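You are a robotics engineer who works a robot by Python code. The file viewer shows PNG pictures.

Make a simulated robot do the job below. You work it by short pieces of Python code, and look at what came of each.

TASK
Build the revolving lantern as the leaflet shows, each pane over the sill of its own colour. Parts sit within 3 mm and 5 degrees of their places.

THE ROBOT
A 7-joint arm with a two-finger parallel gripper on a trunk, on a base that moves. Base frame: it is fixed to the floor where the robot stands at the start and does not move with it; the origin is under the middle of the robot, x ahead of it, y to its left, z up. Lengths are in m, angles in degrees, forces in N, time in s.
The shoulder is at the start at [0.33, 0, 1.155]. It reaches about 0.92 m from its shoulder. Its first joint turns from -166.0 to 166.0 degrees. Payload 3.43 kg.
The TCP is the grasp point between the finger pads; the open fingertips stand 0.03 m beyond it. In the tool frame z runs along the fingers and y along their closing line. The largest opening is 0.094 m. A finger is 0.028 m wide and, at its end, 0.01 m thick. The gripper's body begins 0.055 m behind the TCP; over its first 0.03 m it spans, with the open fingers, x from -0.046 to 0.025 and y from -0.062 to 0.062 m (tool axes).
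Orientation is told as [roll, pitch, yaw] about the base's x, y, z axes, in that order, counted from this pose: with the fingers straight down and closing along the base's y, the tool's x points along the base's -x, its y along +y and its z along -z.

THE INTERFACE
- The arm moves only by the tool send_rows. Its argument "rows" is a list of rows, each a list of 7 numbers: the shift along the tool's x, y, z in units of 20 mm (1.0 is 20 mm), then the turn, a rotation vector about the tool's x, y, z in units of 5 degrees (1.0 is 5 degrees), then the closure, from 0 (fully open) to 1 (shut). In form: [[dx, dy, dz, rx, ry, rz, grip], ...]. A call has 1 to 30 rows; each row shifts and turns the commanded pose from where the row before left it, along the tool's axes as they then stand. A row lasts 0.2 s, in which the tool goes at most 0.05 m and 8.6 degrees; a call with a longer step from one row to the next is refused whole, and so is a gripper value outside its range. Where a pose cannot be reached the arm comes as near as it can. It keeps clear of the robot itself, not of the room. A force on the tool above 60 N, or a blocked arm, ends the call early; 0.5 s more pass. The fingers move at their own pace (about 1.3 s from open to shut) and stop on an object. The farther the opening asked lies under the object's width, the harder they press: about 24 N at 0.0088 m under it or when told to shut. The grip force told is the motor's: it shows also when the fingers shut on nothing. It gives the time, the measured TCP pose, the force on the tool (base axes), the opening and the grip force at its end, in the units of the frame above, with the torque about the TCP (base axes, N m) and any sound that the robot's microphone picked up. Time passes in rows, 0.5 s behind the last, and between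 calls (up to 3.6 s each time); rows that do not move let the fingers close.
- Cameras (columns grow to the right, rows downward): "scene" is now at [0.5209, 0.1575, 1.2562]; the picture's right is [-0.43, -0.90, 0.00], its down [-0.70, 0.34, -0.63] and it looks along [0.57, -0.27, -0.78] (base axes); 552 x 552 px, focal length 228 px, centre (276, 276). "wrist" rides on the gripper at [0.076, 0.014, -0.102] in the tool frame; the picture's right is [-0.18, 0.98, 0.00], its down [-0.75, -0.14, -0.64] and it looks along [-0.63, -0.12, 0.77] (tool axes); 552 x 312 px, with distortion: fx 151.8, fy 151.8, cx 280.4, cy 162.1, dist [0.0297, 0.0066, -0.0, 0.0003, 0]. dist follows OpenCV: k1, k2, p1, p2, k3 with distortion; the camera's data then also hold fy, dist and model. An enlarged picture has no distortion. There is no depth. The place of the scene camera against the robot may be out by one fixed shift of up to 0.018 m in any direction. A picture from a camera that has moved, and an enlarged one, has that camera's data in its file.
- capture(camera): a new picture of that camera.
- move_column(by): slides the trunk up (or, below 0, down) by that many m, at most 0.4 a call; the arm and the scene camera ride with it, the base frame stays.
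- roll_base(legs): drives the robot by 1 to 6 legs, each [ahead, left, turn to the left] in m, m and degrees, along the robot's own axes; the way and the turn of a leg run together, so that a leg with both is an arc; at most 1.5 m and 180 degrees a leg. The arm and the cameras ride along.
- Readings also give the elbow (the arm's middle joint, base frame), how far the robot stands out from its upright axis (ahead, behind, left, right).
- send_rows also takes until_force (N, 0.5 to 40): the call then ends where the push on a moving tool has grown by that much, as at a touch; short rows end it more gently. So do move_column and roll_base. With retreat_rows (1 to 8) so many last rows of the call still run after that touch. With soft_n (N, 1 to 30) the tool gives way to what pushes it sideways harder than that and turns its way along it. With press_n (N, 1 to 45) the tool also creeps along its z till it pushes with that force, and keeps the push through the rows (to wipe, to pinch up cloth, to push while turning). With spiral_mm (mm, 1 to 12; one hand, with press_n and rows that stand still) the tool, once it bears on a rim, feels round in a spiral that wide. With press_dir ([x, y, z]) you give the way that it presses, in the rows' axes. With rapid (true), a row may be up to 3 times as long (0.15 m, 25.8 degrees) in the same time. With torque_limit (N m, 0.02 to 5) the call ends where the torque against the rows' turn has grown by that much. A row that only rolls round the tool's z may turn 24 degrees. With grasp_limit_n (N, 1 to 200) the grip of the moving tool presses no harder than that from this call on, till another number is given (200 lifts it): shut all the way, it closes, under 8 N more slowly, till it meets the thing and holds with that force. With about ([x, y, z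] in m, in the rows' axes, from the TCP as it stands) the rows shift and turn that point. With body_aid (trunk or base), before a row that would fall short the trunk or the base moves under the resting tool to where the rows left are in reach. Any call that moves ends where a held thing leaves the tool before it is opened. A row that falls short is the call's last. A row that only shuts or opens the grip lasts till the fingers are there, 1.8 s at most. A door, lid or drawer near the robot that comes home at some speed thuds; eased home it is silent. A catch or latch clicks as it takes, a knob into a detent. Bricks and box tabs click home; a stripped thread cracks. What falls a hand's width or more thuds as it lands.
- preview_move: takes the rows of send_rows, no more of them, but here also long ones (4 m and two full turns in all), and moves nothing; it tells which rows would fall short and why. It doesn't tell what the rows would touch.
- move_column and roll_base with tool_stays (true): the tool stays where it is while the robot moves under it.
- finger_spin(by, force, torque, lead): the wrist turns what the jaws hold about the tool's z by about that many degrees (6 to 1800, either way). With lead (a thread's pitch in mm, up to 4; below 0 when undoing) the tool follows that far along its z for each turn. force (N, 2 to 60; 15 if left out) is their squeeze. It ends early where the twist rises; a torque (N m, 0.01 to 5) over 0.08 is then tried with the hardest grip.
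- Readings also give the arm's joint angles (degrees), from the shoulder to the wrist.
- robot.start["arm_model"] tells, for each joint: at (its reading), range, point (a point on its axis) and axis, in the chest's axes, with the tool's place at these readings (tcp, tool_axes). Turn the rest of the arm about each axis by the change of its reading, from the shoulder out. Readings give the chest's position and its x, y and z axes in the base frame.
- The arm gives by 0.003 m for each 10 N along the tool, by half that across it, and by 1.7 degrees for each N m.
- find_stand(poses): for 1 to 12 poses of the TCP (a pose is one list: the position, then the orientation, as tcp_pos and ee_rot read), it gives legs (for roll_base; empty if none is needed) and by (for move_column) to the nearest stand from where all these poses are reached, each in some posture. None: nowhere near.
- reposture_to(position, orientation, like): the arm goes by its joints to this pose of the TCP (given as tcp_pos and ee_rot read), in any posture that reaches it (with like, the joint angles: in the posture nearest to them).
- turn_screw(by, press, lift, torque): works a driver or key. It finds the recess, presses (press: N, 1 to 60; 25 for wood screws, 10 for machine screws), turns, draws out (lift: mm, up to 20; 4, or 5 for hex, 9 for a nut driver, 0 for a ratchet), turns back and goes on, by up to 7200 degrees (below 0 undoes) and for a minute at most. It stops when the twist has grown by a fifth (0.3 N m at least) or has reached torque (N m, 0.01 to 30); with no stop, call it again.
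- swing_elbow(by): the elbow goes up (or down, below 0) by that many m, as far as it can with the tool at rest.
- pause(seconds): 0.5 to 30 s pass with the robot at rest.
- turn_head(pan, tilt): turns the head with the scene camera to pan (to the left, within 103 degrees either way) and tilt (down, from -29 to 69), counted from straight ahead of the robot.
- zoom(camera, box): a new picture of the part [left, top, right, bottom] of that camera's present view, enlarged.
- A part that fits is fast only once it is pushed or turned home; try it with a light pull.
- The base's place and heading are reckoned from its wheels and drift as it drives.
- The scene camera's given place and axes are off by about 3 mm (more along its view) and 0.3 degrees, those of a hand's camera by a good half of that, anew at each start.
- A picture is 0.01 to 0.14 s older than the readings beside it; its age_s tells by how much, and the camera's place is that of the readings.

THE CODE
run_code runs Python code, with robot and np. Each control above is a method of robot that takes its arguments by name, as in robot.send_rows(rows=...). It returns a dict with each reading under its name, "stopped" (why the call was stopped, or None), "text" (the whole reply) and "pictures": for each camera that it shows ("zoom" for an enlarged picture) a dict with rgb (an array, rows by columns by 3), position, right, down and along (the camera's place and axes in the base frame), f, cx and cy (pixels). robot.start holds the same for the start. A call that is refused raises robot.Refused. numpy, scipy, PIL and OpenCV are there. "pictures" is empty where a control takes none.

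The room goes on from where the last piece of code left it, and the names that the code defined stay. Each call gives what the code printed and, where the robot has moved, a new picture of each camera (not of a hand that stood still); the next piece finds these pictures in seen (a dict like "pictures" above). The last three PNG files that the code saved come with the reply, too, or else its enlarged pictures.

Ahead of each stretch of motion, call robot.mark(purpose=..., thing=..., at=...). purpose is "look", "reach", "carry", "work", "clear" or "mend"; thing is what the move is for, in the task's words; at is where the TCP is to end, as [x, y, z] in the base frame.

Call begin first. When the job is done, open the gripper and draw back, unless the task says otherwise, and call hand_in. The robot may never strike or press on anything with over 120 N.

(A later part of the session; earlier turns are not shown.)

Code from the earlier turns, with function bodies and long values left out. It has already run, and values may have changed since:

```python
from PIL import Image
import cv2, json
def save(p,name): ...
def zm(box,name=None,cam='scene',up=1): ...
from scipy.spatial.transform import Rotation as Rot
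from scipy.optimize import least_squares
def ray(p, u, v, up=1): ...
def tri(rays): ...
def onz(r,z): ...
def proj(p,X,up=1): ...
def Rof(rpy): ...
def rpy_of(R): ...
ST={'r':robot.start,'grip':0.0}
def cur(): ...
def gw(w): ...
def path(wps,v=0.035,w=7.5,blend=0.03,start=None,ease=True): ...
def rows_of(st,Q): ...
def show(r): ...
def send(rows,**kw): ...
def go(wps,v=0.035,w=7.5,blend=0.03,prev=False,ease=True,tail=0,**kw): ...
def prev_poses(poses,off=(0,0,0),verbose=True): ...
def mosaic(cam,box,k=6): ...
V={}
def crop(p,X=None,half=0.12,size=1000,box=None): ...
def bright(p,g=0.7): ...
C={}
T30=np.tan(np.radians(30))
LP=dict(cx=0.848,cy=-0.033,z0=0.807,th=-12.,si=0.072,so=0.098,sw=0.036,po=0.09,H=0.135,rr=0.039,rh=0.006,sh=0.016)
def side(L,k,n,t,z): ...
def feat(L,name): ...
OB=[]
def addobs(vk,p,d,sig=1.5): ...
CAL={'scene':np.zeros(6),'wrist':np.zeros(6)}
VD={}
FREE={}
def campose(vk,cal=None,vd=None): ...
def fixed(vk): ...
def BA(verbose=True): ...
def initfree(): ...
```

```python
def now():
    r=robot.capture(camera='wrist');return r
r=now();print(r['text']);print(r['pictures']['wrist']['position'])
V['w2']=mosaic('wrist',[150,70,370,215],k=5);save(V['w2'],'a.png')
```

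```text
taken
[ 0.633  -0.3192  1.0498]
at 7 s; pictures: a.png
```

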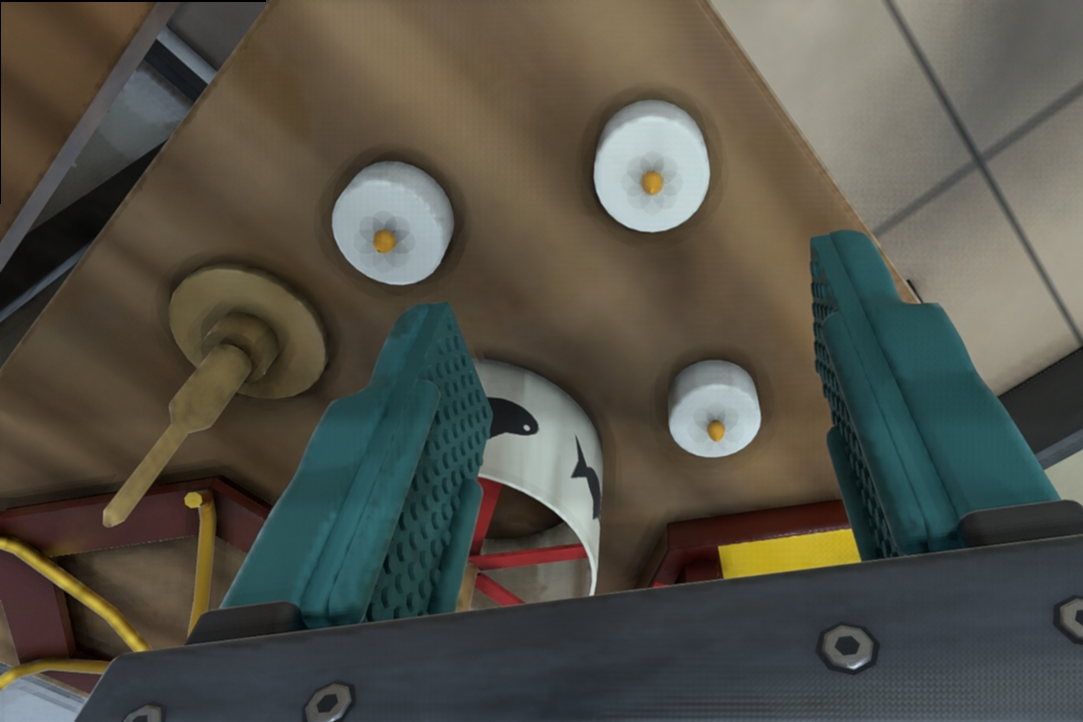

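```python
addobs('w2',V['w2'],{'fA':(716,431),'fB':(652,182),'fC':(384,241),'sptip':(107,524),'rt2':(194,499),'o+4':(719,546)},1.0)
BA()
def circ(c,r,z,n=90):
    a=np.linspace(0,2*np.pi,n);return np.c_[c[0]+r*np.cos(a),c[1]+r*np.sin(a),np.full(n,z)]
def draw(p,curves,name,col=(0,255,255),th=1):
    im=p['rgb'].copy()
    for c in curves:
        cl=col
        if isinstance(c,tuple): c,cl=c
        uv=proj(p,c)
        if len(uv)==1: cv2.drawMarker(im,tuple(np.round(uv[0]).astype(int)),cl,cv2.MARKER_CROSS,10,1)
        else: cv2.polylines(im,[np.round(uv*16).astype(np.int32)],False,cl,th,cv2.LINE_AA,4)
    Image.fromarray(im).save(name)
zf=FREE['fB'][2]
cur_=[circ(FREE[k],0.0175,zf-dz) for k in('fA','fB','fC') for dz in (0.006,0.022)]
draw(crop(fixed('w2'),box=[300,60,800,480],size=1000),cur_,'a.png')
draw(crop(fixed('s1'),[0.74,-0.25,0.8],0.09,1000),cur_,'b.png')
for k in ['w1','w2']:
    p=V[k];R=Rof(p['rot']);print(R.T@(p['position']-p['tcp']),(R.T@np.array([p['right'],p['down'],p['along']]).T).T.ravel())
```

```text
{'cx': (0.8603, 0.0019), 'cy': (-0.0258, 0.0019), 'z0': (0.8004, 0.0025), 'th': (-11.873, 0.1702), 'si': (0.0764, 0.0004), 'so': (0.1028, 0.0005), 'sw': (0.0369, 0.0002), 'po': (0.094, 0.0004), 'H': (0.1396, 0.0009), 'rr': (0.04, 0.0003), 'rh': (0.0062, 0.0003), 'sh': (0.0156, 0.0004)}
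cal {'scene': array([-0.0116,  0.0001, -0.0126, -0.0015, -0.0034, -0.0013]), 'wrist': array([ 0.0019,  0.0004,  0.0008, -0.0004, -0.0013,  0.0014])} [0.0027 0.0022 0.0023 0.0016 0.002  0.0023 0.0013 0.0016 0.0017 0.0023 0.0023 0.0023]
s0 [ 0.0026 -0.0005  0.0001 -0.0002 -0.0001 -0.0026] rms 1.03
s1 [ 0.     -0.     -0.0001  0.0002  0.     -0.    ] rms 0.87
s2 [-0.      0.0001  0.      0.      0.0001  0.0001] rms 0.82
w1 [ 0.0001 -0.     -0.     -0.      0.0001 -0.0001] rms 1.26
w2 [-0.0001  0.      0.      0.0001 -0.     -0.    ] rms 0.74
bad []
rt2 [ 0.9269 -0.3343  0.8098]
fB [ 0.7005 -0.2599  0.8047]
hub [ 0.8565 -0.2385  0.8749]
fA [ 0.7646 -0.1768  0.805 ]
sptip [ 0.8534 -0.3456  0.8901]
fC [ 0.7713 -0.3199  0.805 ]
rt1 [ 0.9542 -0.2108  0.809 ]
[ 0.0765  0.0146 -0.1012] [-0.1829  0.9832  0.0003 -0.7536 -0.14   -0.6421 -0.6313 -0.1176  0.7666]
[ 0.0752  0.0137 -0.1008] [-0.1859  0.9826 -0.0009 -0.7538 -0.1431 -0.6414 -0.6303 -0.1185  0.7672]
at 7 s; pictures: a.png, b.png
```

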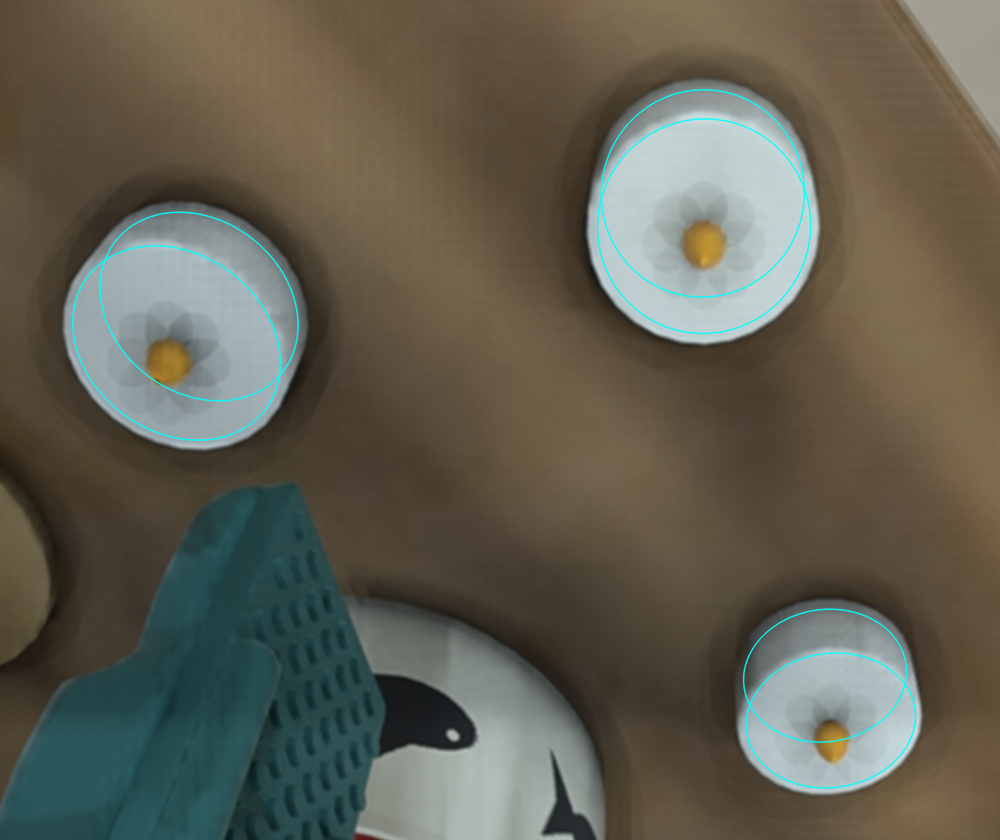

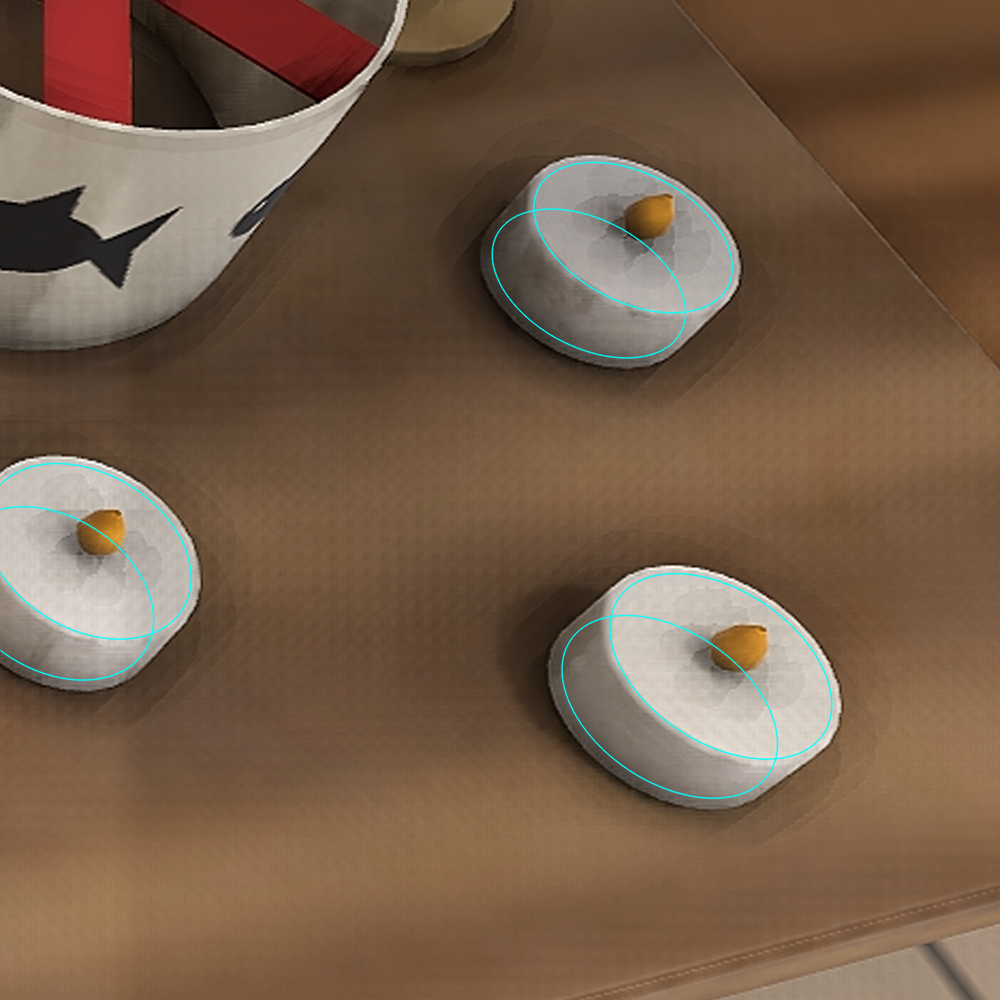

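```python
V['w2b']=mosaic('wrist',[90,110,480,312],k=3);save(bright(V['w2b']),'a.png')
q=crop(fixed('s2'),[LP['cx'],LP['cy'],0.806],0.07,1000)
draw(bright(q),[circ(side(LP,k,LP['rr'],0,0),r_,LP['z0']+LP['rh']) for k in (0,2,4) for r_ in (0.020,0.024)]+[circ([LP['cx'],LP['cy']],r_,LP['z0']+LP['sh']) for r_ in (0.005,0.011)],'b.png')
```

```text
at 7 s; pictures: a.png, b.png
```

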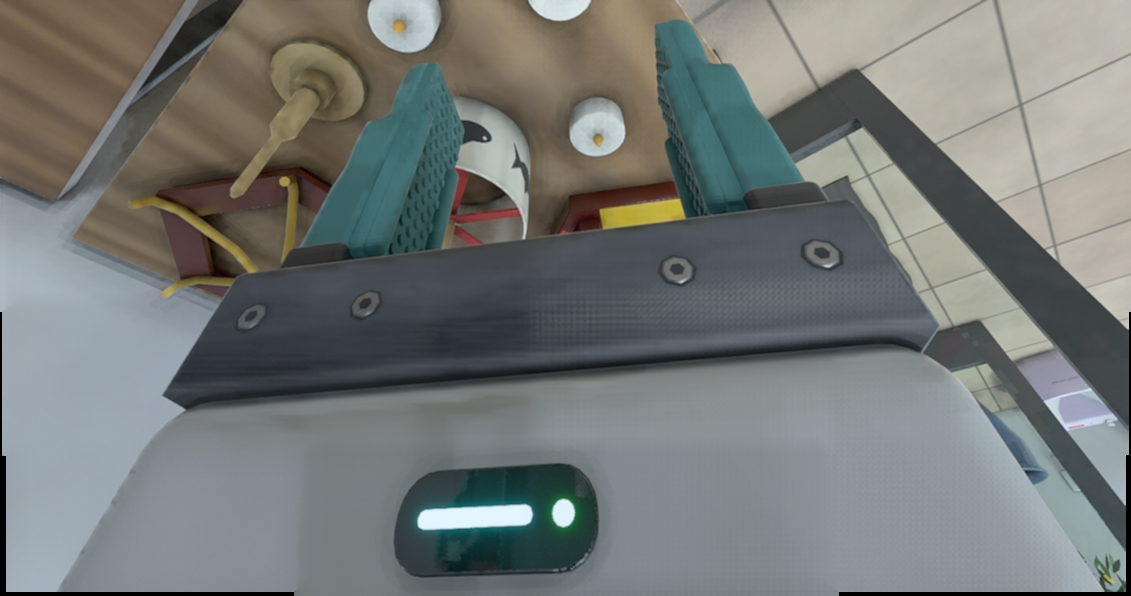

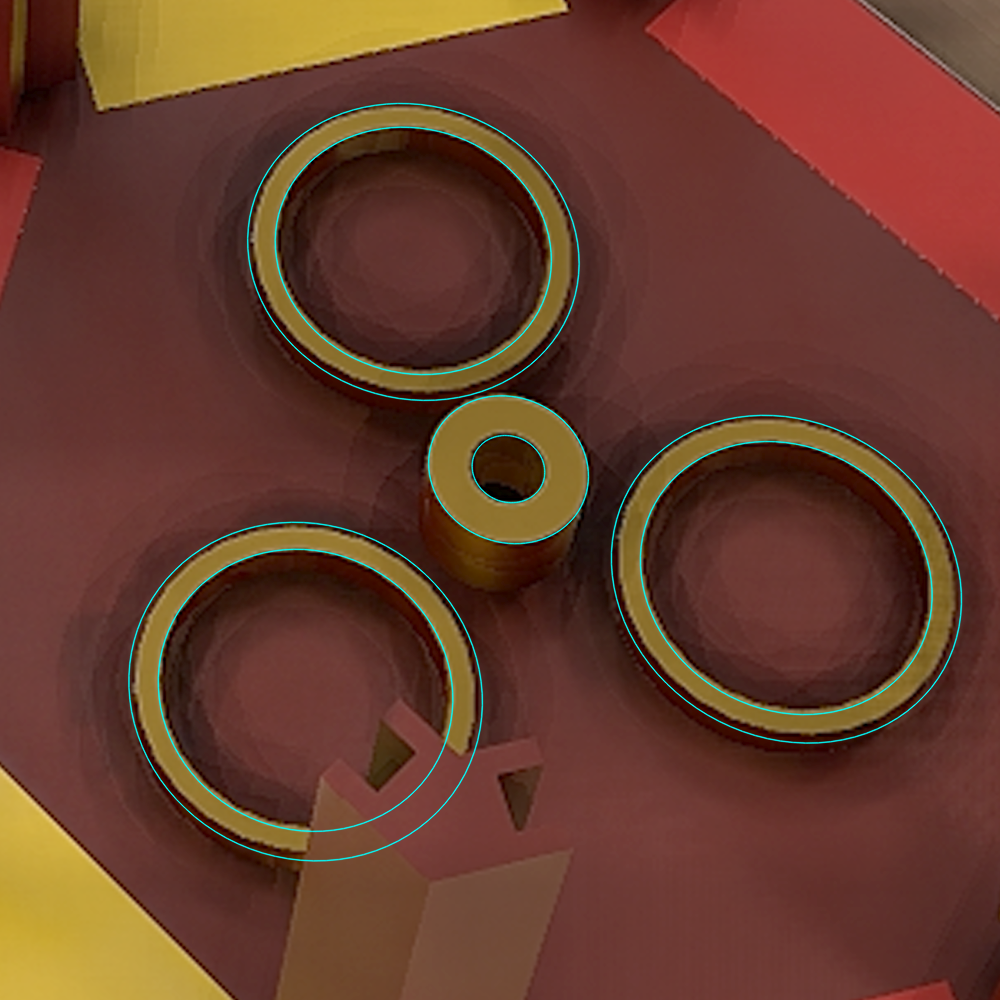

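```python
CT=np.array([0.076,0.014,-0.1012]);RT=np.array([[-0.1840,0.9829,0.0],[-0.7537,-0.1412,-0.6419],[-0.6309,-0.118,0.7668]]).T
U,_,Vt=np.linalg.svd(RT);RT=U@Vt
def toolcam(p):
    q=dict(p);c=CAL['wrist'];Rc=RT@Rot.from_rotvec(c[3:]).as_matrix()
    q.update(position=CT+RT@c[:3],right=Rc[:,0],down=Rc[:,1],along=Rc[:,2]);return q
def mirror(p,a,b):
    q=toolcam(p);o1,d1=ray(q,*a);o2,d2=ray(q,*b);M=np.array([1,-1,1.])
    return tri([(o1,d1),(o2*M,d2*M)])
print(toolcam(V['w2b'])['position'])
for n,a,b in [('screw out',(821,254),(252,316)),('screw in',(677,270),(366,304)),('rail top',(937,329),(163,395)),('rail low',(850,199),(238,275)),('white/rail',(921,351),(187,410))]:
    print(n,mirror(V['w2b'],a,b))
for n,a,b in [('tip inner',(811,240),(446,303)),('tip outer',(868,232),(408,311)),('step',(938,304),(331,403)),('step in',(903,301),(368,386)),('pad top',(828,431),(483,484))]:
    print(n,mirror(V['w2'],a,b))
# white body silhouettes: planes through the camera
q=toolcam(V['w2b'])
for a,b in [((985,410),(1100,590)),((140,460),(60,590))]:
    o,d1=ray(q,*a);_,d2=ray(q,*b);n=np.cross(d1,d2);n/=np.linalg.norm(n);print('plane',n,n@o,d1,d2)
```

```text
[ 0.0749  0.0157 -0.1009]
screw out (array([ 0.0212,  0.0412, -0.0634]), [np.float64(8.105705163050135e-05), np.float64(8.105705163050977e-05)])
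screw in (array([ 0.021 ,  0.0226, -0.0633]), [np.float64(3.484091205883232e-05), np.float64(3.4840912058839056e-05)])
rail top (array([ 0.0209,  0.0486, -0.0744]), [np.float64(0.0002097663888630993), np.float64(0.0002097663888630993)])
rail low (array([ 0.0208,  0.049 , -0.0545]), [np.float64(2.376742158621893e-05), np.float64(2.3767421586214318e-05)])
white/rail (array([ 0.0166,  0.0481, -0.0747]), [np.float64(0.00019862367682700976), np.float64(0.00019862367682700816)])
tip inner (array([0.0103, 0.0357, 0.0336]), [np.float64(8.33629034693052e-05), np.float64(8.336290346930896e-05)])
tip outer (array([0.0046, 0.0486, 0.0446]), [np.float64(0.00014106938748612707), np.float64(0.0001410693874861273)])
step (array([0.0104, 0.05  , 0.0038]), [np.float64(6.310607128133191e-05), np.float64(6.310607128133565e-05)])
step in (array([0.0075, 0.0468, 0.0116]), [np.float64(0.00020129532060744623), np.float64(0.00020129532060744566)])
pad top (array([-0.0182,  0.0339,  0.0115]), [np.float64(0.000296777770746268), np.float64(0.0002967777707462565)])
plane [-0.5042 -0.863   0.0325] -0.05458624734818022 [-0.8257  0.4928  0.2746] [-0.859   0.505   0.0843]
plane [ 0.7551 -0.6555  0.0114] 0.04508189692109799 [-0.6408 -0.7343  0.2241] [-0.6537 -0.7516  0.0879]
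at 7 s; pictures: none, as the robot has not moved
```

```python
def campose_tcp():
    p=robot.capture(camera='wrist')['pictures']['wrist'];Rc=np.array([p['right'],p['down'],p['along']]).T
    U,_,Vt=np.linalg.svd(Rc);Rc=U@Vt;R=Rc@RT.T
    return p['position']-R@CT,rpy_of(R),p
SAMP=[]
def chk():
    t,e,p=campose_tcp();tp,ep=cur();R=Rof(ep)
    SAMP.append((R.T@(p['position']-tp),R.T@np.array([p['right'],p['down'],p['along']]).T))
    print('from cam',t,e.round(2),' read',tp,ep);return t,e
chk()
r=go([([0.7005,-0.260,0.85],[0,0,48.1],None)],v=0.03)
chk()
V['w3']=mosaic('wrist',[170,70,380,205],k=5);save(V['w3'],'a.png')
```

```text
from cam [ 0.6939 -0.2718  0.9485] [ 0.15  0.03 48.09]  read [ 0.6932 -0.2722  0.949 ] [ 0.1  0.  48.2]
t 8.7 tcp [0.6981, -0.2618, 0.8495] rot [-0.2, -0.1, 48.1] F [-0.3, -0.1, -0.3] M [-0.02, 0.0, -0.01] w 0.0621 gf 0.1 
  q [-14.8, 65.0, 108.8, 109.7, -59.7, -82.4, -149.3] elbow [0.7911, 0.0504, 1.1173] stopped None
   ["joints allow a turn about the tool's z of: [340.0, -60.0]"]
from cam [ 0.6973 -0.2615  0.8493] [-0.15 -0.13 48.13]  read [ 0.6981 -0.2618  0.8495] [-0.2 -0.1 48.1]
at 9 s; pictures: scene, wrist, a.png
```

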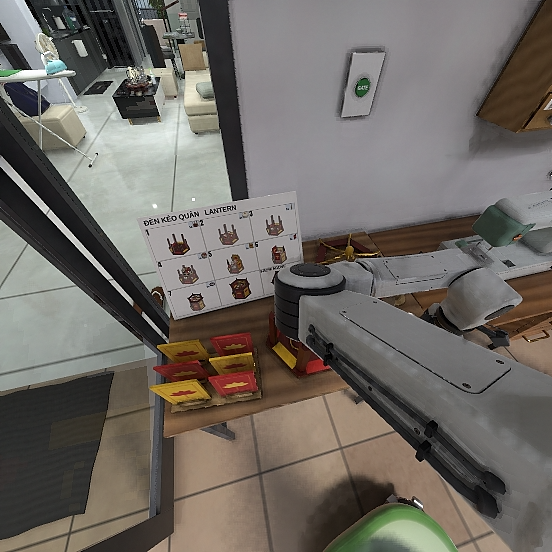

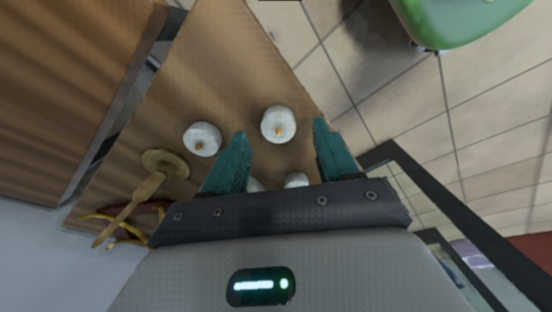

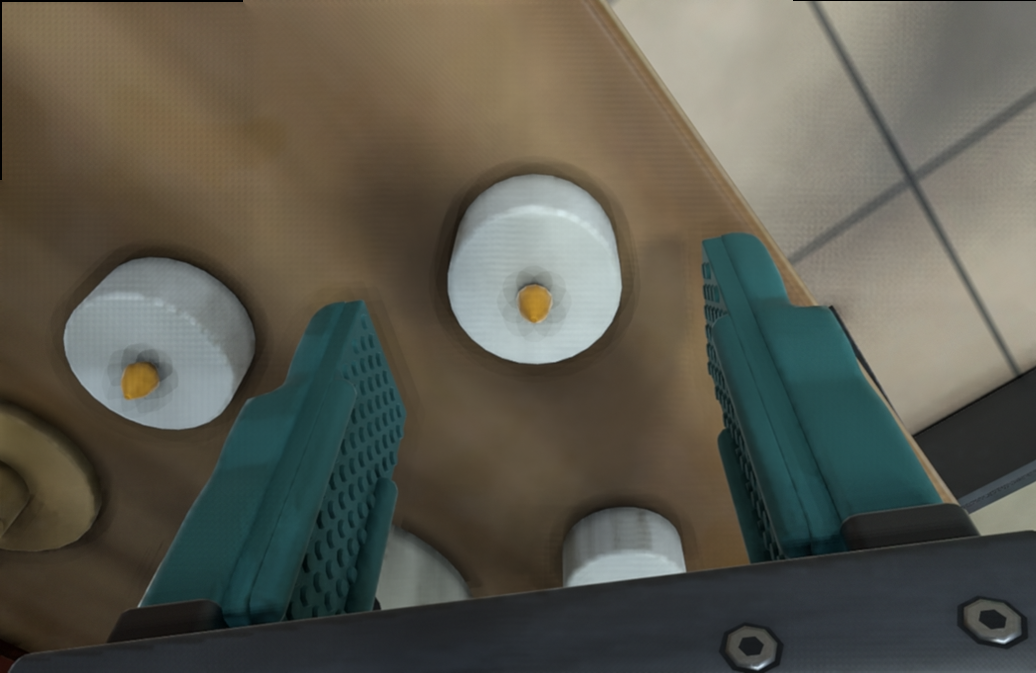

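```python
from scipy.ndimage import map_coordinates,gaussian_filter
addobs('w3',V['w3'],{'fB':(535,302),'fC':(140,380)},1.0)
BA()
def findedges(p,P,Tn,rng=8,sig=1.0,minstr=2.0):
    """P: Nx3 points, Tn: Nx3 tangents -> found uv, normals, strength"""
    if '_g' not in p or p['_g'].shape!=p['rgb'].shape: p['_g']=gaussian_filter(p['rgb'].astype(np.float32),(sig,sig,0))
    uv=proj(p,P);t=proj(p,P+Tn*1e-4)-uv;t/=np.linalg.norm(t,axis=1)[:,None];n=np.c_[-t[:,1],t[:,0]]
    s=np.arange(-rng,rng+0.01,0.25);prof=0
    for a in(-1.5,0,1.5):
        S=uv[:,None]+n[:,None]*s[None,:,None]+t[:,None]*a
        prof=prof+np.stack([map_coordinates(p['_g'][...,c],[S[...,1],S[...,0]],order=1,mode='nearest') for c in range(3)],-1)/3
    g=np.linalg.norm(prof[:,4:]-prof[:,:-4],axis=-1);sc=s[2:-2]
    g=gaussian_filter(g,(0,1.5));i=g.argmax(1);st=g.max(1)
    H,W=p['rgb'].shape[:2]
    ok=(st>minstr)&(i>0)&(i<len(sc)-1)&(uv[:,0]>3)&(uv[:,0]<W-3)&(uv[:,1]>3)&(uv[:,1]<H-3)
    return uv+n*sc[i][:,None],n,st,ok
def edgefit(views,model,x0,rngs=(10,5,3),prior=None,name=None,minstr=2.0):
    """model(x,i)->(P,T) for view i"""
    x=np.array(x0,float)
    for rng in rngs:
        E=[findedges(p,*model(x,i),rng=rng,minstr=minstr) for i,p in enumerate(views)]
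        def res(x):
            r=[]
            for i,p in enumerate(views):
                uv,n,st,ok=E[i];r.append((((proj(p,model(x,i)[0])-uv)*n).sum(1))[ok])
            if prior is not None: r.append(prior(x))
            return np.concatenate(r)
        s=least_squares(res,x,loss='cauchy',f_scale=max(0.6,rng/5),x_scale='jac');x=s.x
    r=res(x);print('fit',x.round(5),'n',len(r),'med',np.median(abs(r)).round(2),'inl',(abs(r)<1).mean().round(2))
    if name:
        ims=[]
        for i,p in enumerate(views):
            im=p['rgb'].copy();uv=proj(p,model(x,i)[0]);lo=np.maximum(uv.min(0)-40,0).astype(int);hi=(uv.max(0)+40).astype(int)
            im=im[lo[1]:hi[1],lo[0]:hi[0]];sc=min(800/im.shape[0],(1400/len(views))/im.shape[1]);im=cv2.resize(im,None,fx=sc,fy=sc,interpolation=cv2.INTER_CUBIC)
            im=(255*(im/255.)**0.75).astype(np.uint8)
            for a in (uv-lo+0.5)*sc-0.5: cv2.circle(im,tuple(np.round(a*16).astype(int)),20,(0,255,255),-1,cv2.LINE_AA,4)
            ims.append(im)
        H=max(i.shape[0] for i in ims);Image.fromarray(np.hstack([np.pad(i,((0,H-i.shape[0]),(0,0),(0,0))) for i in ims])).save(name)
    return x
def arc(c,r,z,a0,a1,n=30):
    a=np.radians(np.linspace(a0,a1,n));return np.c_[c[0]+r*np.cos(a),c[1]+r*np.sin(a),np.full(n,z)],np.c_[-np.sin(a),np.cos(a),0*a]
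def cat(L): return np.vstack([l[0] for l in L]),np.vstack([l[1] for l in L])
def cyl(p,c,r,z0,z1,sp=75):
    d=p['position'][:2]-np.array(c[:2]);a=np.degrees(np.arctan2(d[1],d[0]))
    return cat([arc(c,r,z0,a-sp,a+sp),arc(c,r,z1,a+180-sp-10,a+180+sp+10)])
vs=[fixed(k) for k in('w2','w3','s1')]
for k in('fB','fC'):
    x=edgefit(vs,lambda x,i:cyl(vs[i],x[:2],x[2],x[3],x[4]),[*FREE[k][:2],0.019,0.782,0.799],name=k+'.png')
```

```text
{'cx': (0.86, 0.0018), 'cy': (-0.0265, 0.0018), 'z0': (0.8004, 0.0024), 'th': (-11.8746, 0.1698), 'si': (0.0763, 0.0003), 'so': (0.1027, 0.0004), 'sw': (0.0369, 0.0002), 'po': (0.094, 0.0004), 'H': (0.1395, 0.0008), 'rr': (0.04, 0.0002), 'rh': (0.0062, 0.0003), 'sh': (0.0156, 0.0004)}
cal {'scene': array([-0.0108,  0.0002, -0.0123, -0.0014, -0.0034, -0.0013]), 'wrist': array([ 0.0017,  0.0008,  0.0012,  0.0009, -0.0015,  0.0012])} [0.0024 0.0022 0.0022 0.0016 0.002  0.0023 0.0012 0.0016 0.0017 0.0022 0.0022 0.0023]
s0 [ 0.0027 -0.0005  0.0001 -0.0002 -0.0001 -0.0027] rms 1.03
s1 [ 0.     -0.     -0.0001  0.0002  0.     -0.    ] rms 0.87
s2 [-0.      0.0001 -0.      0.      0.0001  0.0001] rms 0.82
w1 [ 0.0001 -0.     -0.     -0.0001  0.     -0.0001] rms 1.25
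w2 [-0.0004 -0.0002 -0.     -0.0001  0.0001 -0.0001] rms 0.87
w3 [ 0.0003  0.0003  0.      0.0001 -0.0001  0.0001] rms 0.51
bad []
rt2 [ 0.9265 -0.3348  0.8098]
fB [ 0.7003 -0.2604  0.8047]
hub [ 0.8562 -0.239   0.8748]
fA [ 0.7644 -0.1774  0.805 ]
sptip [ 0.853  -0.3458  0.8902]
fC [ 0.7711 -0.3205  0.8051]
rt1 [ 0.9539 -0.2114  0.8089]
fit [ 0.7005 -0.2604  0.019   0.7813  0.7988] n 179 med 0.24 inl 0.94
fit [ 0.7713 -0.3205  0.0188  0.7811  0.7992] n 180 med 0.27 inl 0.96
at 9 s; pictures: fB.png, fC.png
```

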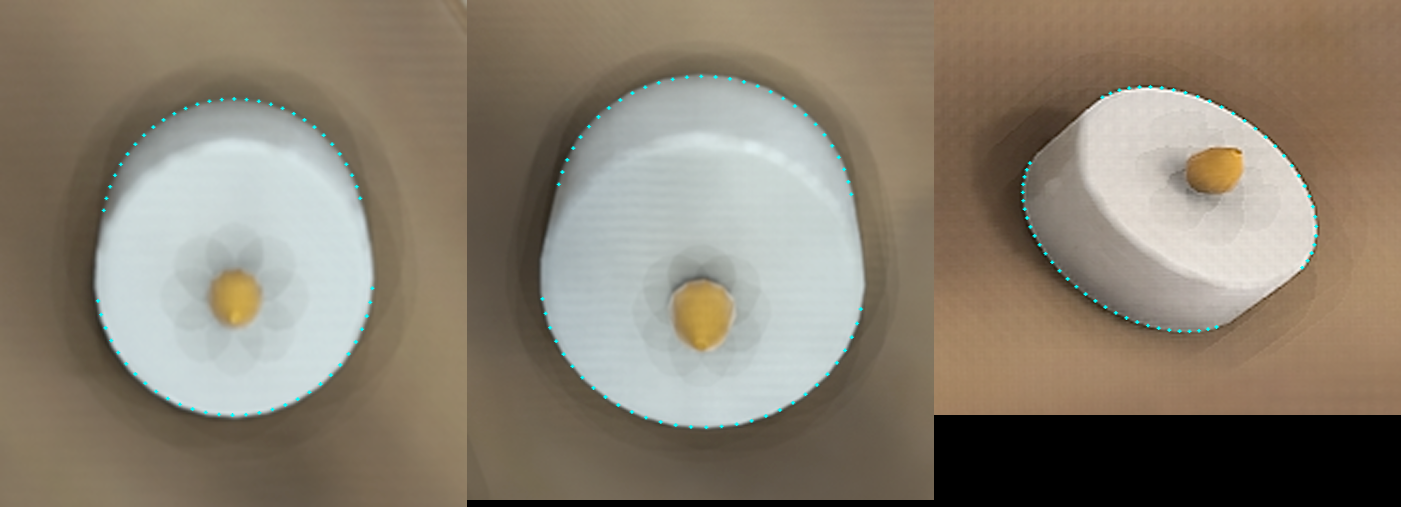

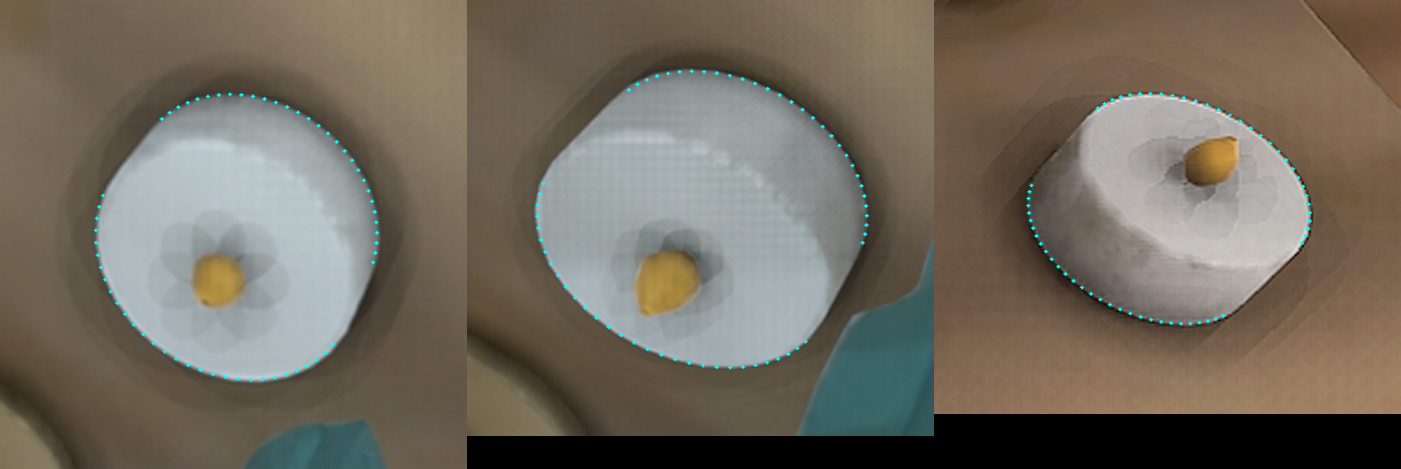

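```python
ZT=0.7812
st,Q=path([([0.7005,-0.2604,ZT+0.038],[0,0,48.1],gw(0.052))],v=0.02);rows=rows_of(st,Q)
rows+=[[0,0,0,0,0,0,gw(0.052)],[0,0,0,0,0,0,gw(0.028)]]
r=send(rows,grasp_limit_n=16);ST['yaw']=48.1
chk()
V['h1']=mosaic('wrist',[230,100,340,200],k=6);save(V['h1'],'a.png')
```

```text
t 11.0 tcp [0.7011, -0.2594, 0.8171] rot [0.1, -0.2, 48.2] F [0.3, -0.1, -0.2] M [0.01, -0.05, -0.01] w 0.0361 gf 14.3 
  q [-15.4, 62.5, 110.9, 106.2, -57.2, -80.0, -147.1] elbow [0.7826, 0.0519, 1.0978] stopped None
   ['mean force: [-0.05, 0.26, 0.32]', "joints allow a turn about the tool's z of: [340.0, -80.0]"]
from cam [ 0.7012 -0.2597  0.8187] [-0.04 -0.12 48.16]  read [ 0.7011 -0.2594  0.8171] [ 0.1 -0.2 48.2]
at 11 s; pictures: scene, wrist, a.png
```

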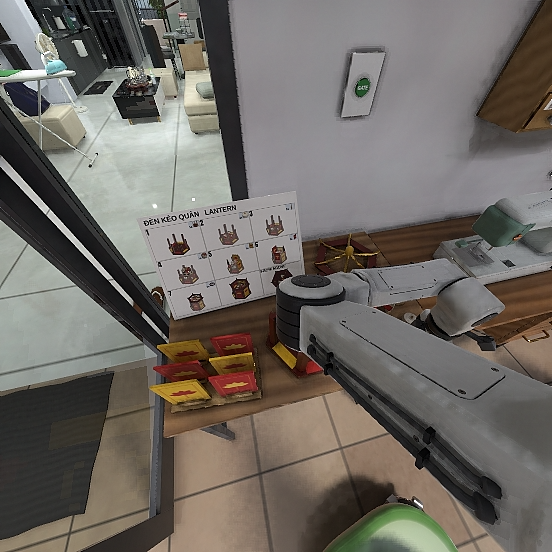

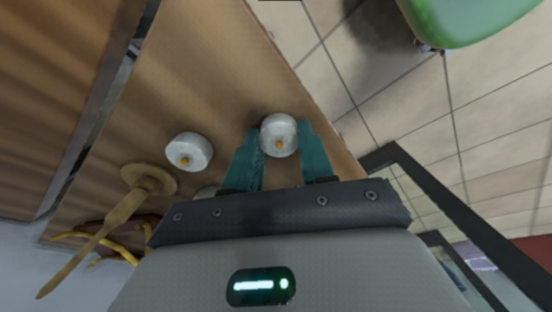

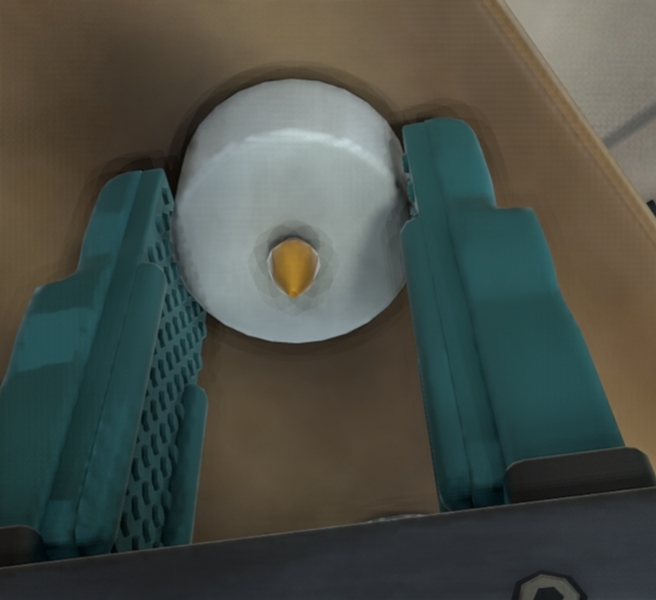

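```python
def cur():
    key=ST['r']['clock']
    if ST.get('ck')!=key:
        t,e,p=campose_tcp();ST['ck']=key;ST['cp']=(t,e)
    return ST['cp'][0].copy(),ST['cp'][1].copy()
def chk():
    t,e=cur();print('pose',t,e.round(2));return t,e
def go(wps,v=0.035,w=7.5,blend=0.03,prev=False,ease=True,tail=0,extra=None,**kw):
    st,Q=path(wps,v,w,blend,ease=ease);rows=rows_of(st,Q)
    rows+= [[0,0,0,0,0,0,rows[-1][6]]]*tail
    if extra: rows+=extra
    t=robot.preview_move(rows=rows[:30])['text']
    if prev or t!='every row is in reach':
        print(len(rows),'rows; NOT MOVED:',t)
        if not prev: raise RuntimeError('preview')
        return rows
    for i in range(0,len(rows),30):
        r=send(rows[i:i+30],**kw)
        if r['stopped']: break
    ST['yaw']=Q[-1][5];t,e=chk();print('   err mm',((t-Q[-1][:3])*1000).round(1))
    return r
def inhand_candle(vk,x0=(0,0,0.038)):
    q=toolcam(V[vk])
    def m(x,i):
        return cat([arc(x[:2],0.019,x[2],-65,65),arc(x[:2],0.019,x[2]-0.018,125,235),arc(x[:2],0.019,x[2]-0.018,-50,50,12)])
    return edgefit([q],m,x0,rngs=(14,6,3),name='ih.png')
IH=inhand_candle('h1')
ring=side(LP,4,LP['rr'],0,0);print(ring)
robot.mark(purpose='carry',thing='candle',at=[ring[0],ring[1],0.838])
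r=go([([0.703,-0.256,1.0],[0,0,48.1]),([ring[0],ring[1],1.0],[0,0,48.1])],blend=0.09,tail=1)
V['w4']=mosaic('wrist',[170,50,390,205],k=5);save(bright(V['w4']),'a.png')
```

```text
fit [0.001  0.0003 0.0374] n 68 med 0.22 inl 0.97
[ 0.8333 -0.0563  0.8004]
t 14.0 tcp [0.8352, -0.0574, 1.0005] rot [0.4, 0.2, 48.0] F [-0.4, -0.4, -0.2] M [0.0, -0.03, 0.0] w 0.0361 gf 13.6 
  q [-49.5, 81.3, 96.5, 115.0, -79.6, -88.1, -114.3] elbow [0.7267, 0.2541, 1.2271] stopped None
   ["joints allow a turn about the tool's z of: [80.0, -60.0]"]
pose [ 0.8347 -0.0578  1.0015] [ 0.3   0.15 48.14]
   err mm [ 1.3 -1.5  1.5]
at 14 s; pictures: scene, wrist, ih.png, a.png
```

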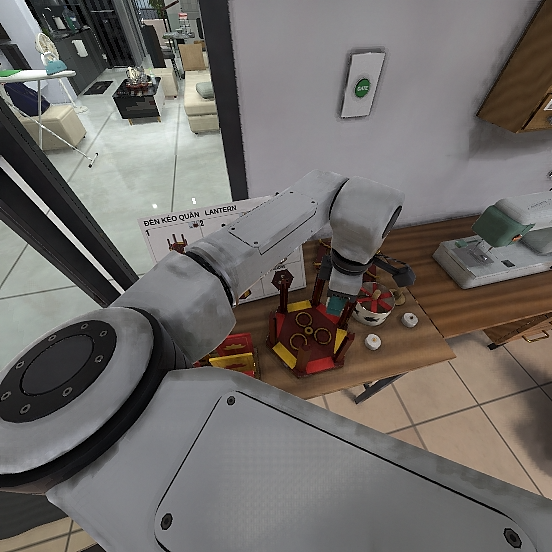

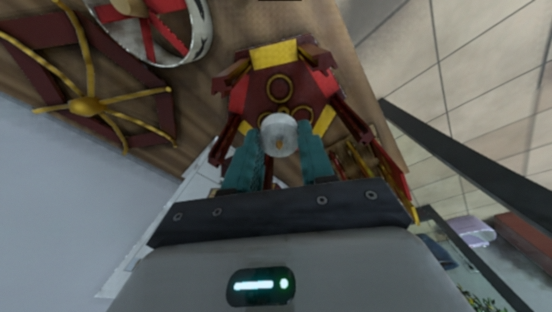

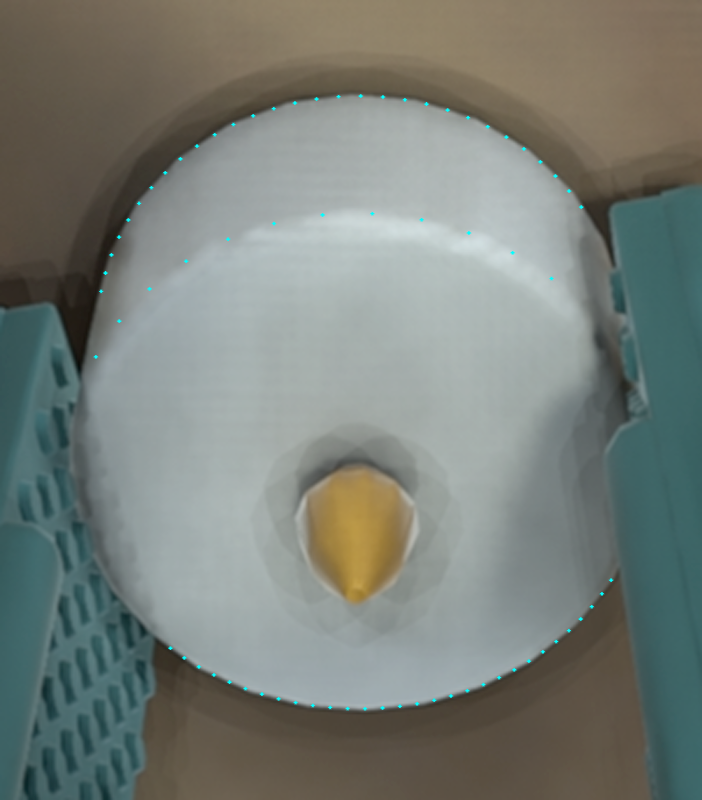

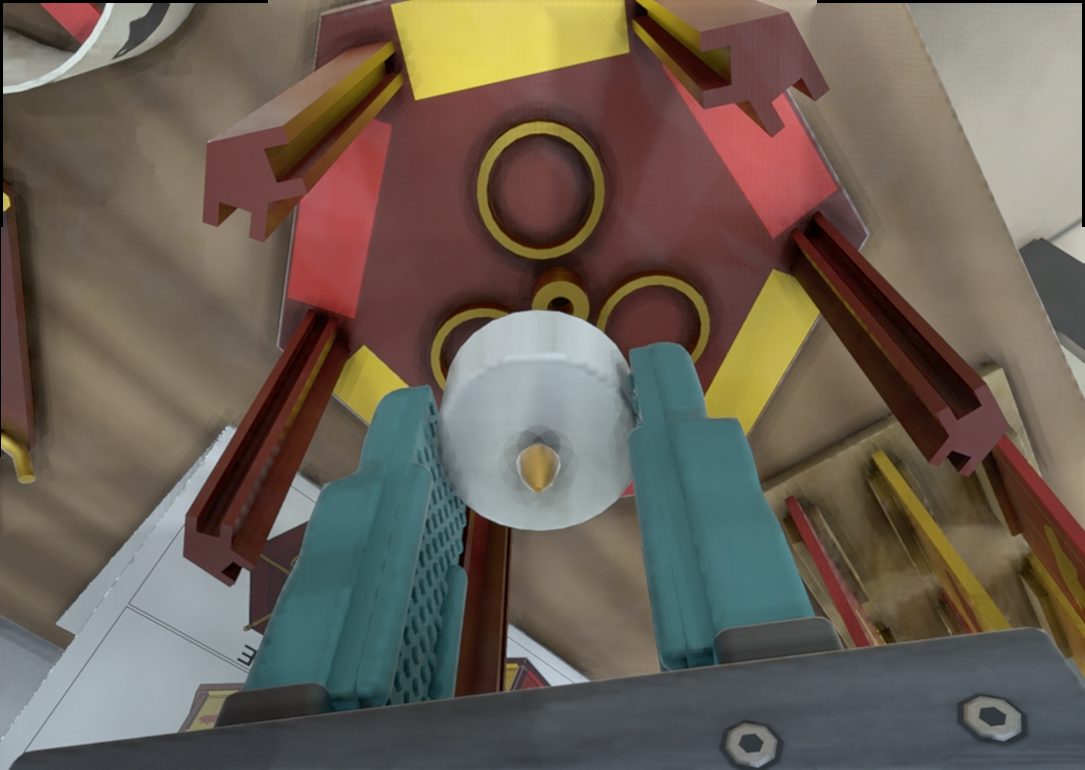

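```python
V['w4b']=mosaic('wrist',[0,0,420,200],k=4);save(bright(V['w4b']),'a.png')
V['s3']=mosaic('scene',[260,230,430,390]);save(bright(V['s3']),'b.png')
for k,uv,z in [('s2',(165,440),0.0)]: pass
sp=seen['scene']
print(onz(ray(sp,163,545),0.0),onz(ray(sp,140,545),0.0))
```

```text
[0.6056 0.6816 0.    ] [0.6453 0.7648 0.    ]
at 14 s; pictures: a.png, b.png
```

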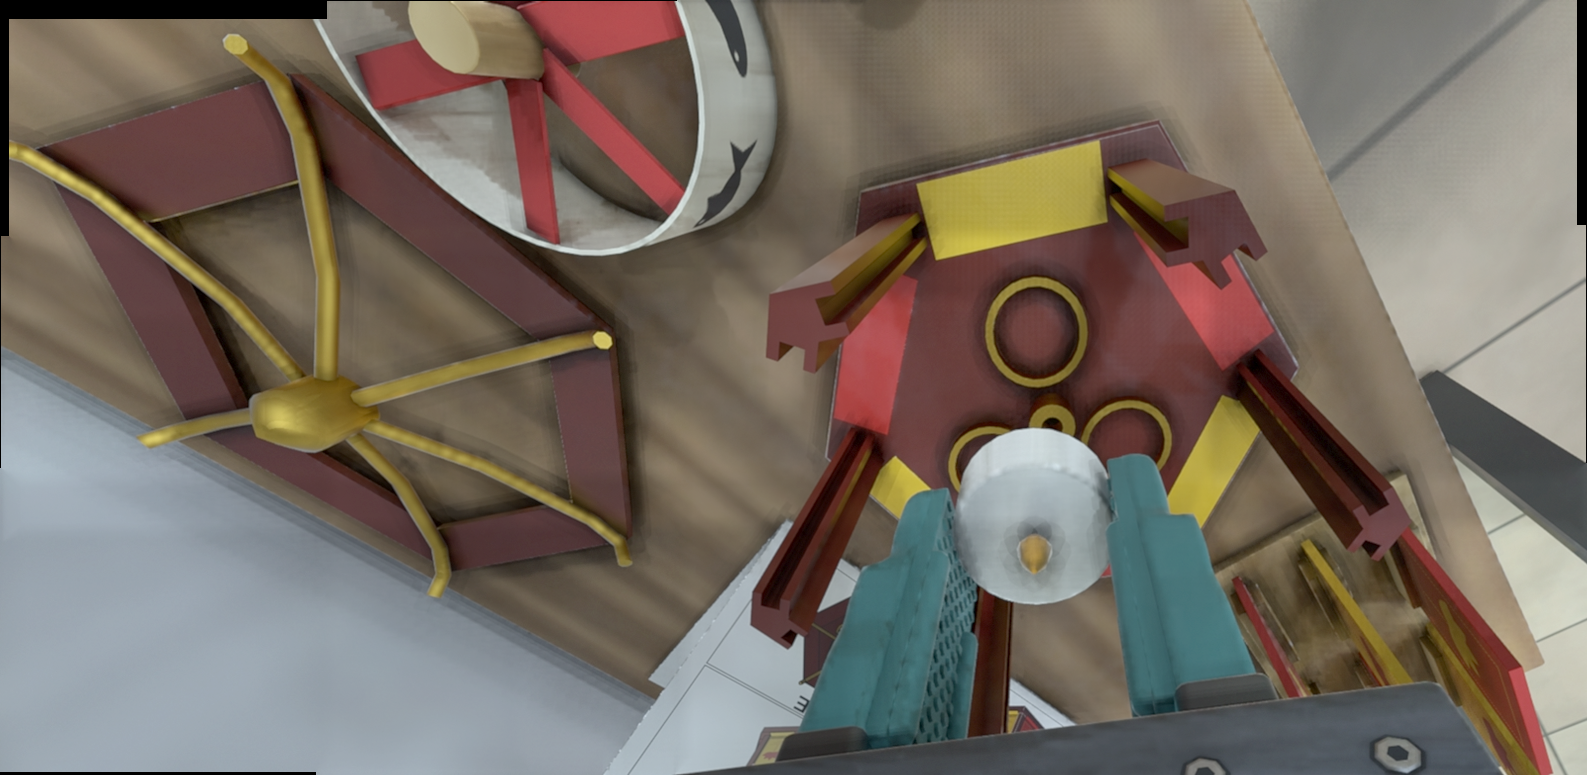

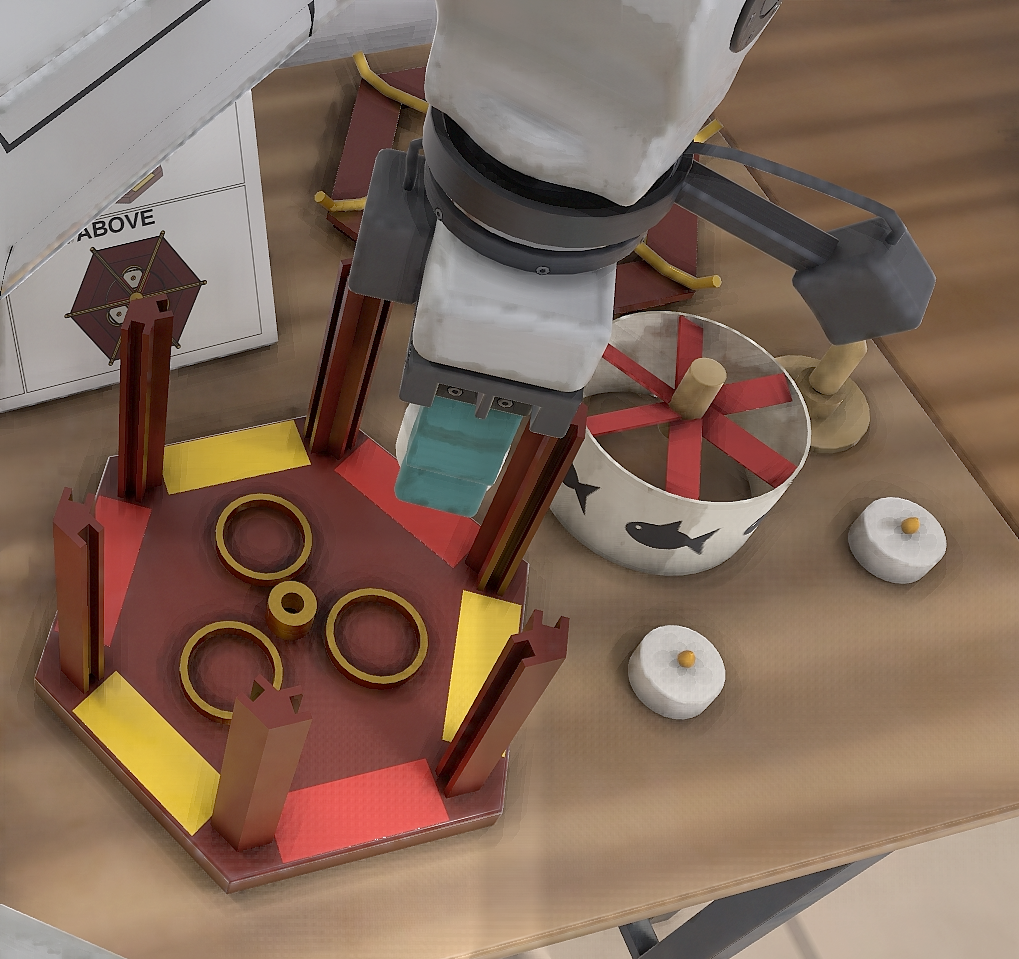

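```python
addobs('w4b',V['w4b'],{'o+4':(917,184),'o-4':(1100,141),'i+4':(936,260),'i-4':(1107,221),'i-5':(916,281),'i+5':(883,435),'o+5':(833,417),'i-3':(1225,370),'o-3':(1275,331),'i+2':(1226,396),'i-0':(896,457),'ring4':(1036,331),'post4':(770,294),'post3':(1234,191),'rt1':(602,340),'rt2':(235,43),'hub':(443,35)},1.0)
BA();VD['w4']=VD['w4b']
def toside(L,k,X):
    a=np.radians(L['th']+60*k);d=X-np.array([L['cx'],L['cy'],L['z0']]);return np.array([d[0]*np.cos(a)+d[1]*np.sin(a),-d[0]*np.sin(a)+d[1]*np.cos(a),d[2]])
p=fixed('w4')
for k,uv in [(4,(788,13)),(4,(701,32)),(4,(701,50)),(4,(731,47)),(4,(730,84)),(4,(703,92)),(4,(704,108)),(4,(745,100)),(3,(773,136)),(3,(785,128)),(3,(771,101)),(3,(800,80)),(3,(815,101)),(3,(830,92))]:
    print(k,uv,(toside(LP,k,onz(ray(p,*uv),LP['z0']+LP['H']))*1000).round(1))
```

```text
{'cx': (0.8603, 0.0011), 'cy': (-0.0285, 0.0012), 'z0': (0.8013, 0.0021), 'th': (-12.0159, 0.118), 'si': (0.0763, 0.0002), 'so': (0.1027, 0.0003), 'sw': (0.0369, 0.0001), 'po': (0.0939, 0.0003), 'H': (0.1393, 0.0005), 'rr': (0.0401, 0.0002), 'rh': (0.006, 0.0003), 'sh': (0.0155, 0.0004)}
cal {'scene': array([-0.0097, -0.0012, -0.0117, -0.0012, -0.0019,  0.0008]), 'wrist': array([ 0.0015,  0.0002,  0.0008, -0.0003, -0.004 ,  0.0027])} [0.0013 0.0018 0.0019 0.0014 0.0015 0.0016 0.001  0.0015 0.0017 0.0013 0.0015 0.0016]
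s0 [ 0.0026 -0.0002  0.0001 -0.0003 -0.0002 -0.0025] rms 1.05
s1 [ 0.     -0.     -0.      0.0002  0.     -0.0001] rms 0.87
s2 [-0.      0.     -0.0001  0.0001  0.0001  0.0001] rms 0.84
w1 [ 0.0001 -0.      0.0001  0.0001  0.     -0.    ] rms 1.34
w2 [-0.0005 -0.0004  0.0001 -0.0002  0.0001 -0.0002] rms 0.88
w3 [ 0.0005  0.0001  0.0002  0.0001 -0.0003  0.    ] rms 0.4
w4b [-0.0001  0.0003 -0.0005  0.      0.     -0.    ] rms 1.62
bad [('w1', 'i+4', array([-3. , -0.7])), ('w4b', 'i+5', array([ 3.7, -0.8])), ('w4b', 'ring4', array([0.6, 3.2]))]
rt2 [ 0.9256 -0.3363  0.811 ]
fB [ 0.7001 -0.2616  0.8058]
hub [ 0.8555 -0.2395  0.877 ]
fA [ 0.7643 -0.1789  0.806 ]
sptip [ 0.8522 -0.3472  0.8912]
fC [ 0.7706 -0.3216  0.8062]
rt1 [ 0.9528 -0.2126  0.8108]
4 (788, 13) [ 94.  -54.1 139.3]
4 (701, 32) [ 94.  -39.1 139.3]
4 (701, 50) [ 91.4 -39.  139.3]
4 (731, 47) [ 90.8 -44.3 139.3]
4 (730, 84) [ 85.1 -43.9 139.3]
4 (703, 92) [ 84.8 -39.  139.3]
4 (704, 108) [ 82.2 -39.  139.3]
4 (745, 100) [ 82.1 -46.5 139.3]
3 (773, 136) [ 82.2  39.2 139.3]
3 (785, 128) [ 84.6  38.9 139.3]
3 (771, 101) [ 84.9  44.5 139.3]
3 (800, 80) [ 90.6  44.  139.3]
3 (815, 101) [ 91.1  39.2 139.3]
3 (830, 92) [ 93.8  38.7 139.3]
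at 14 s; pictures: none, as the robot has not moved
```

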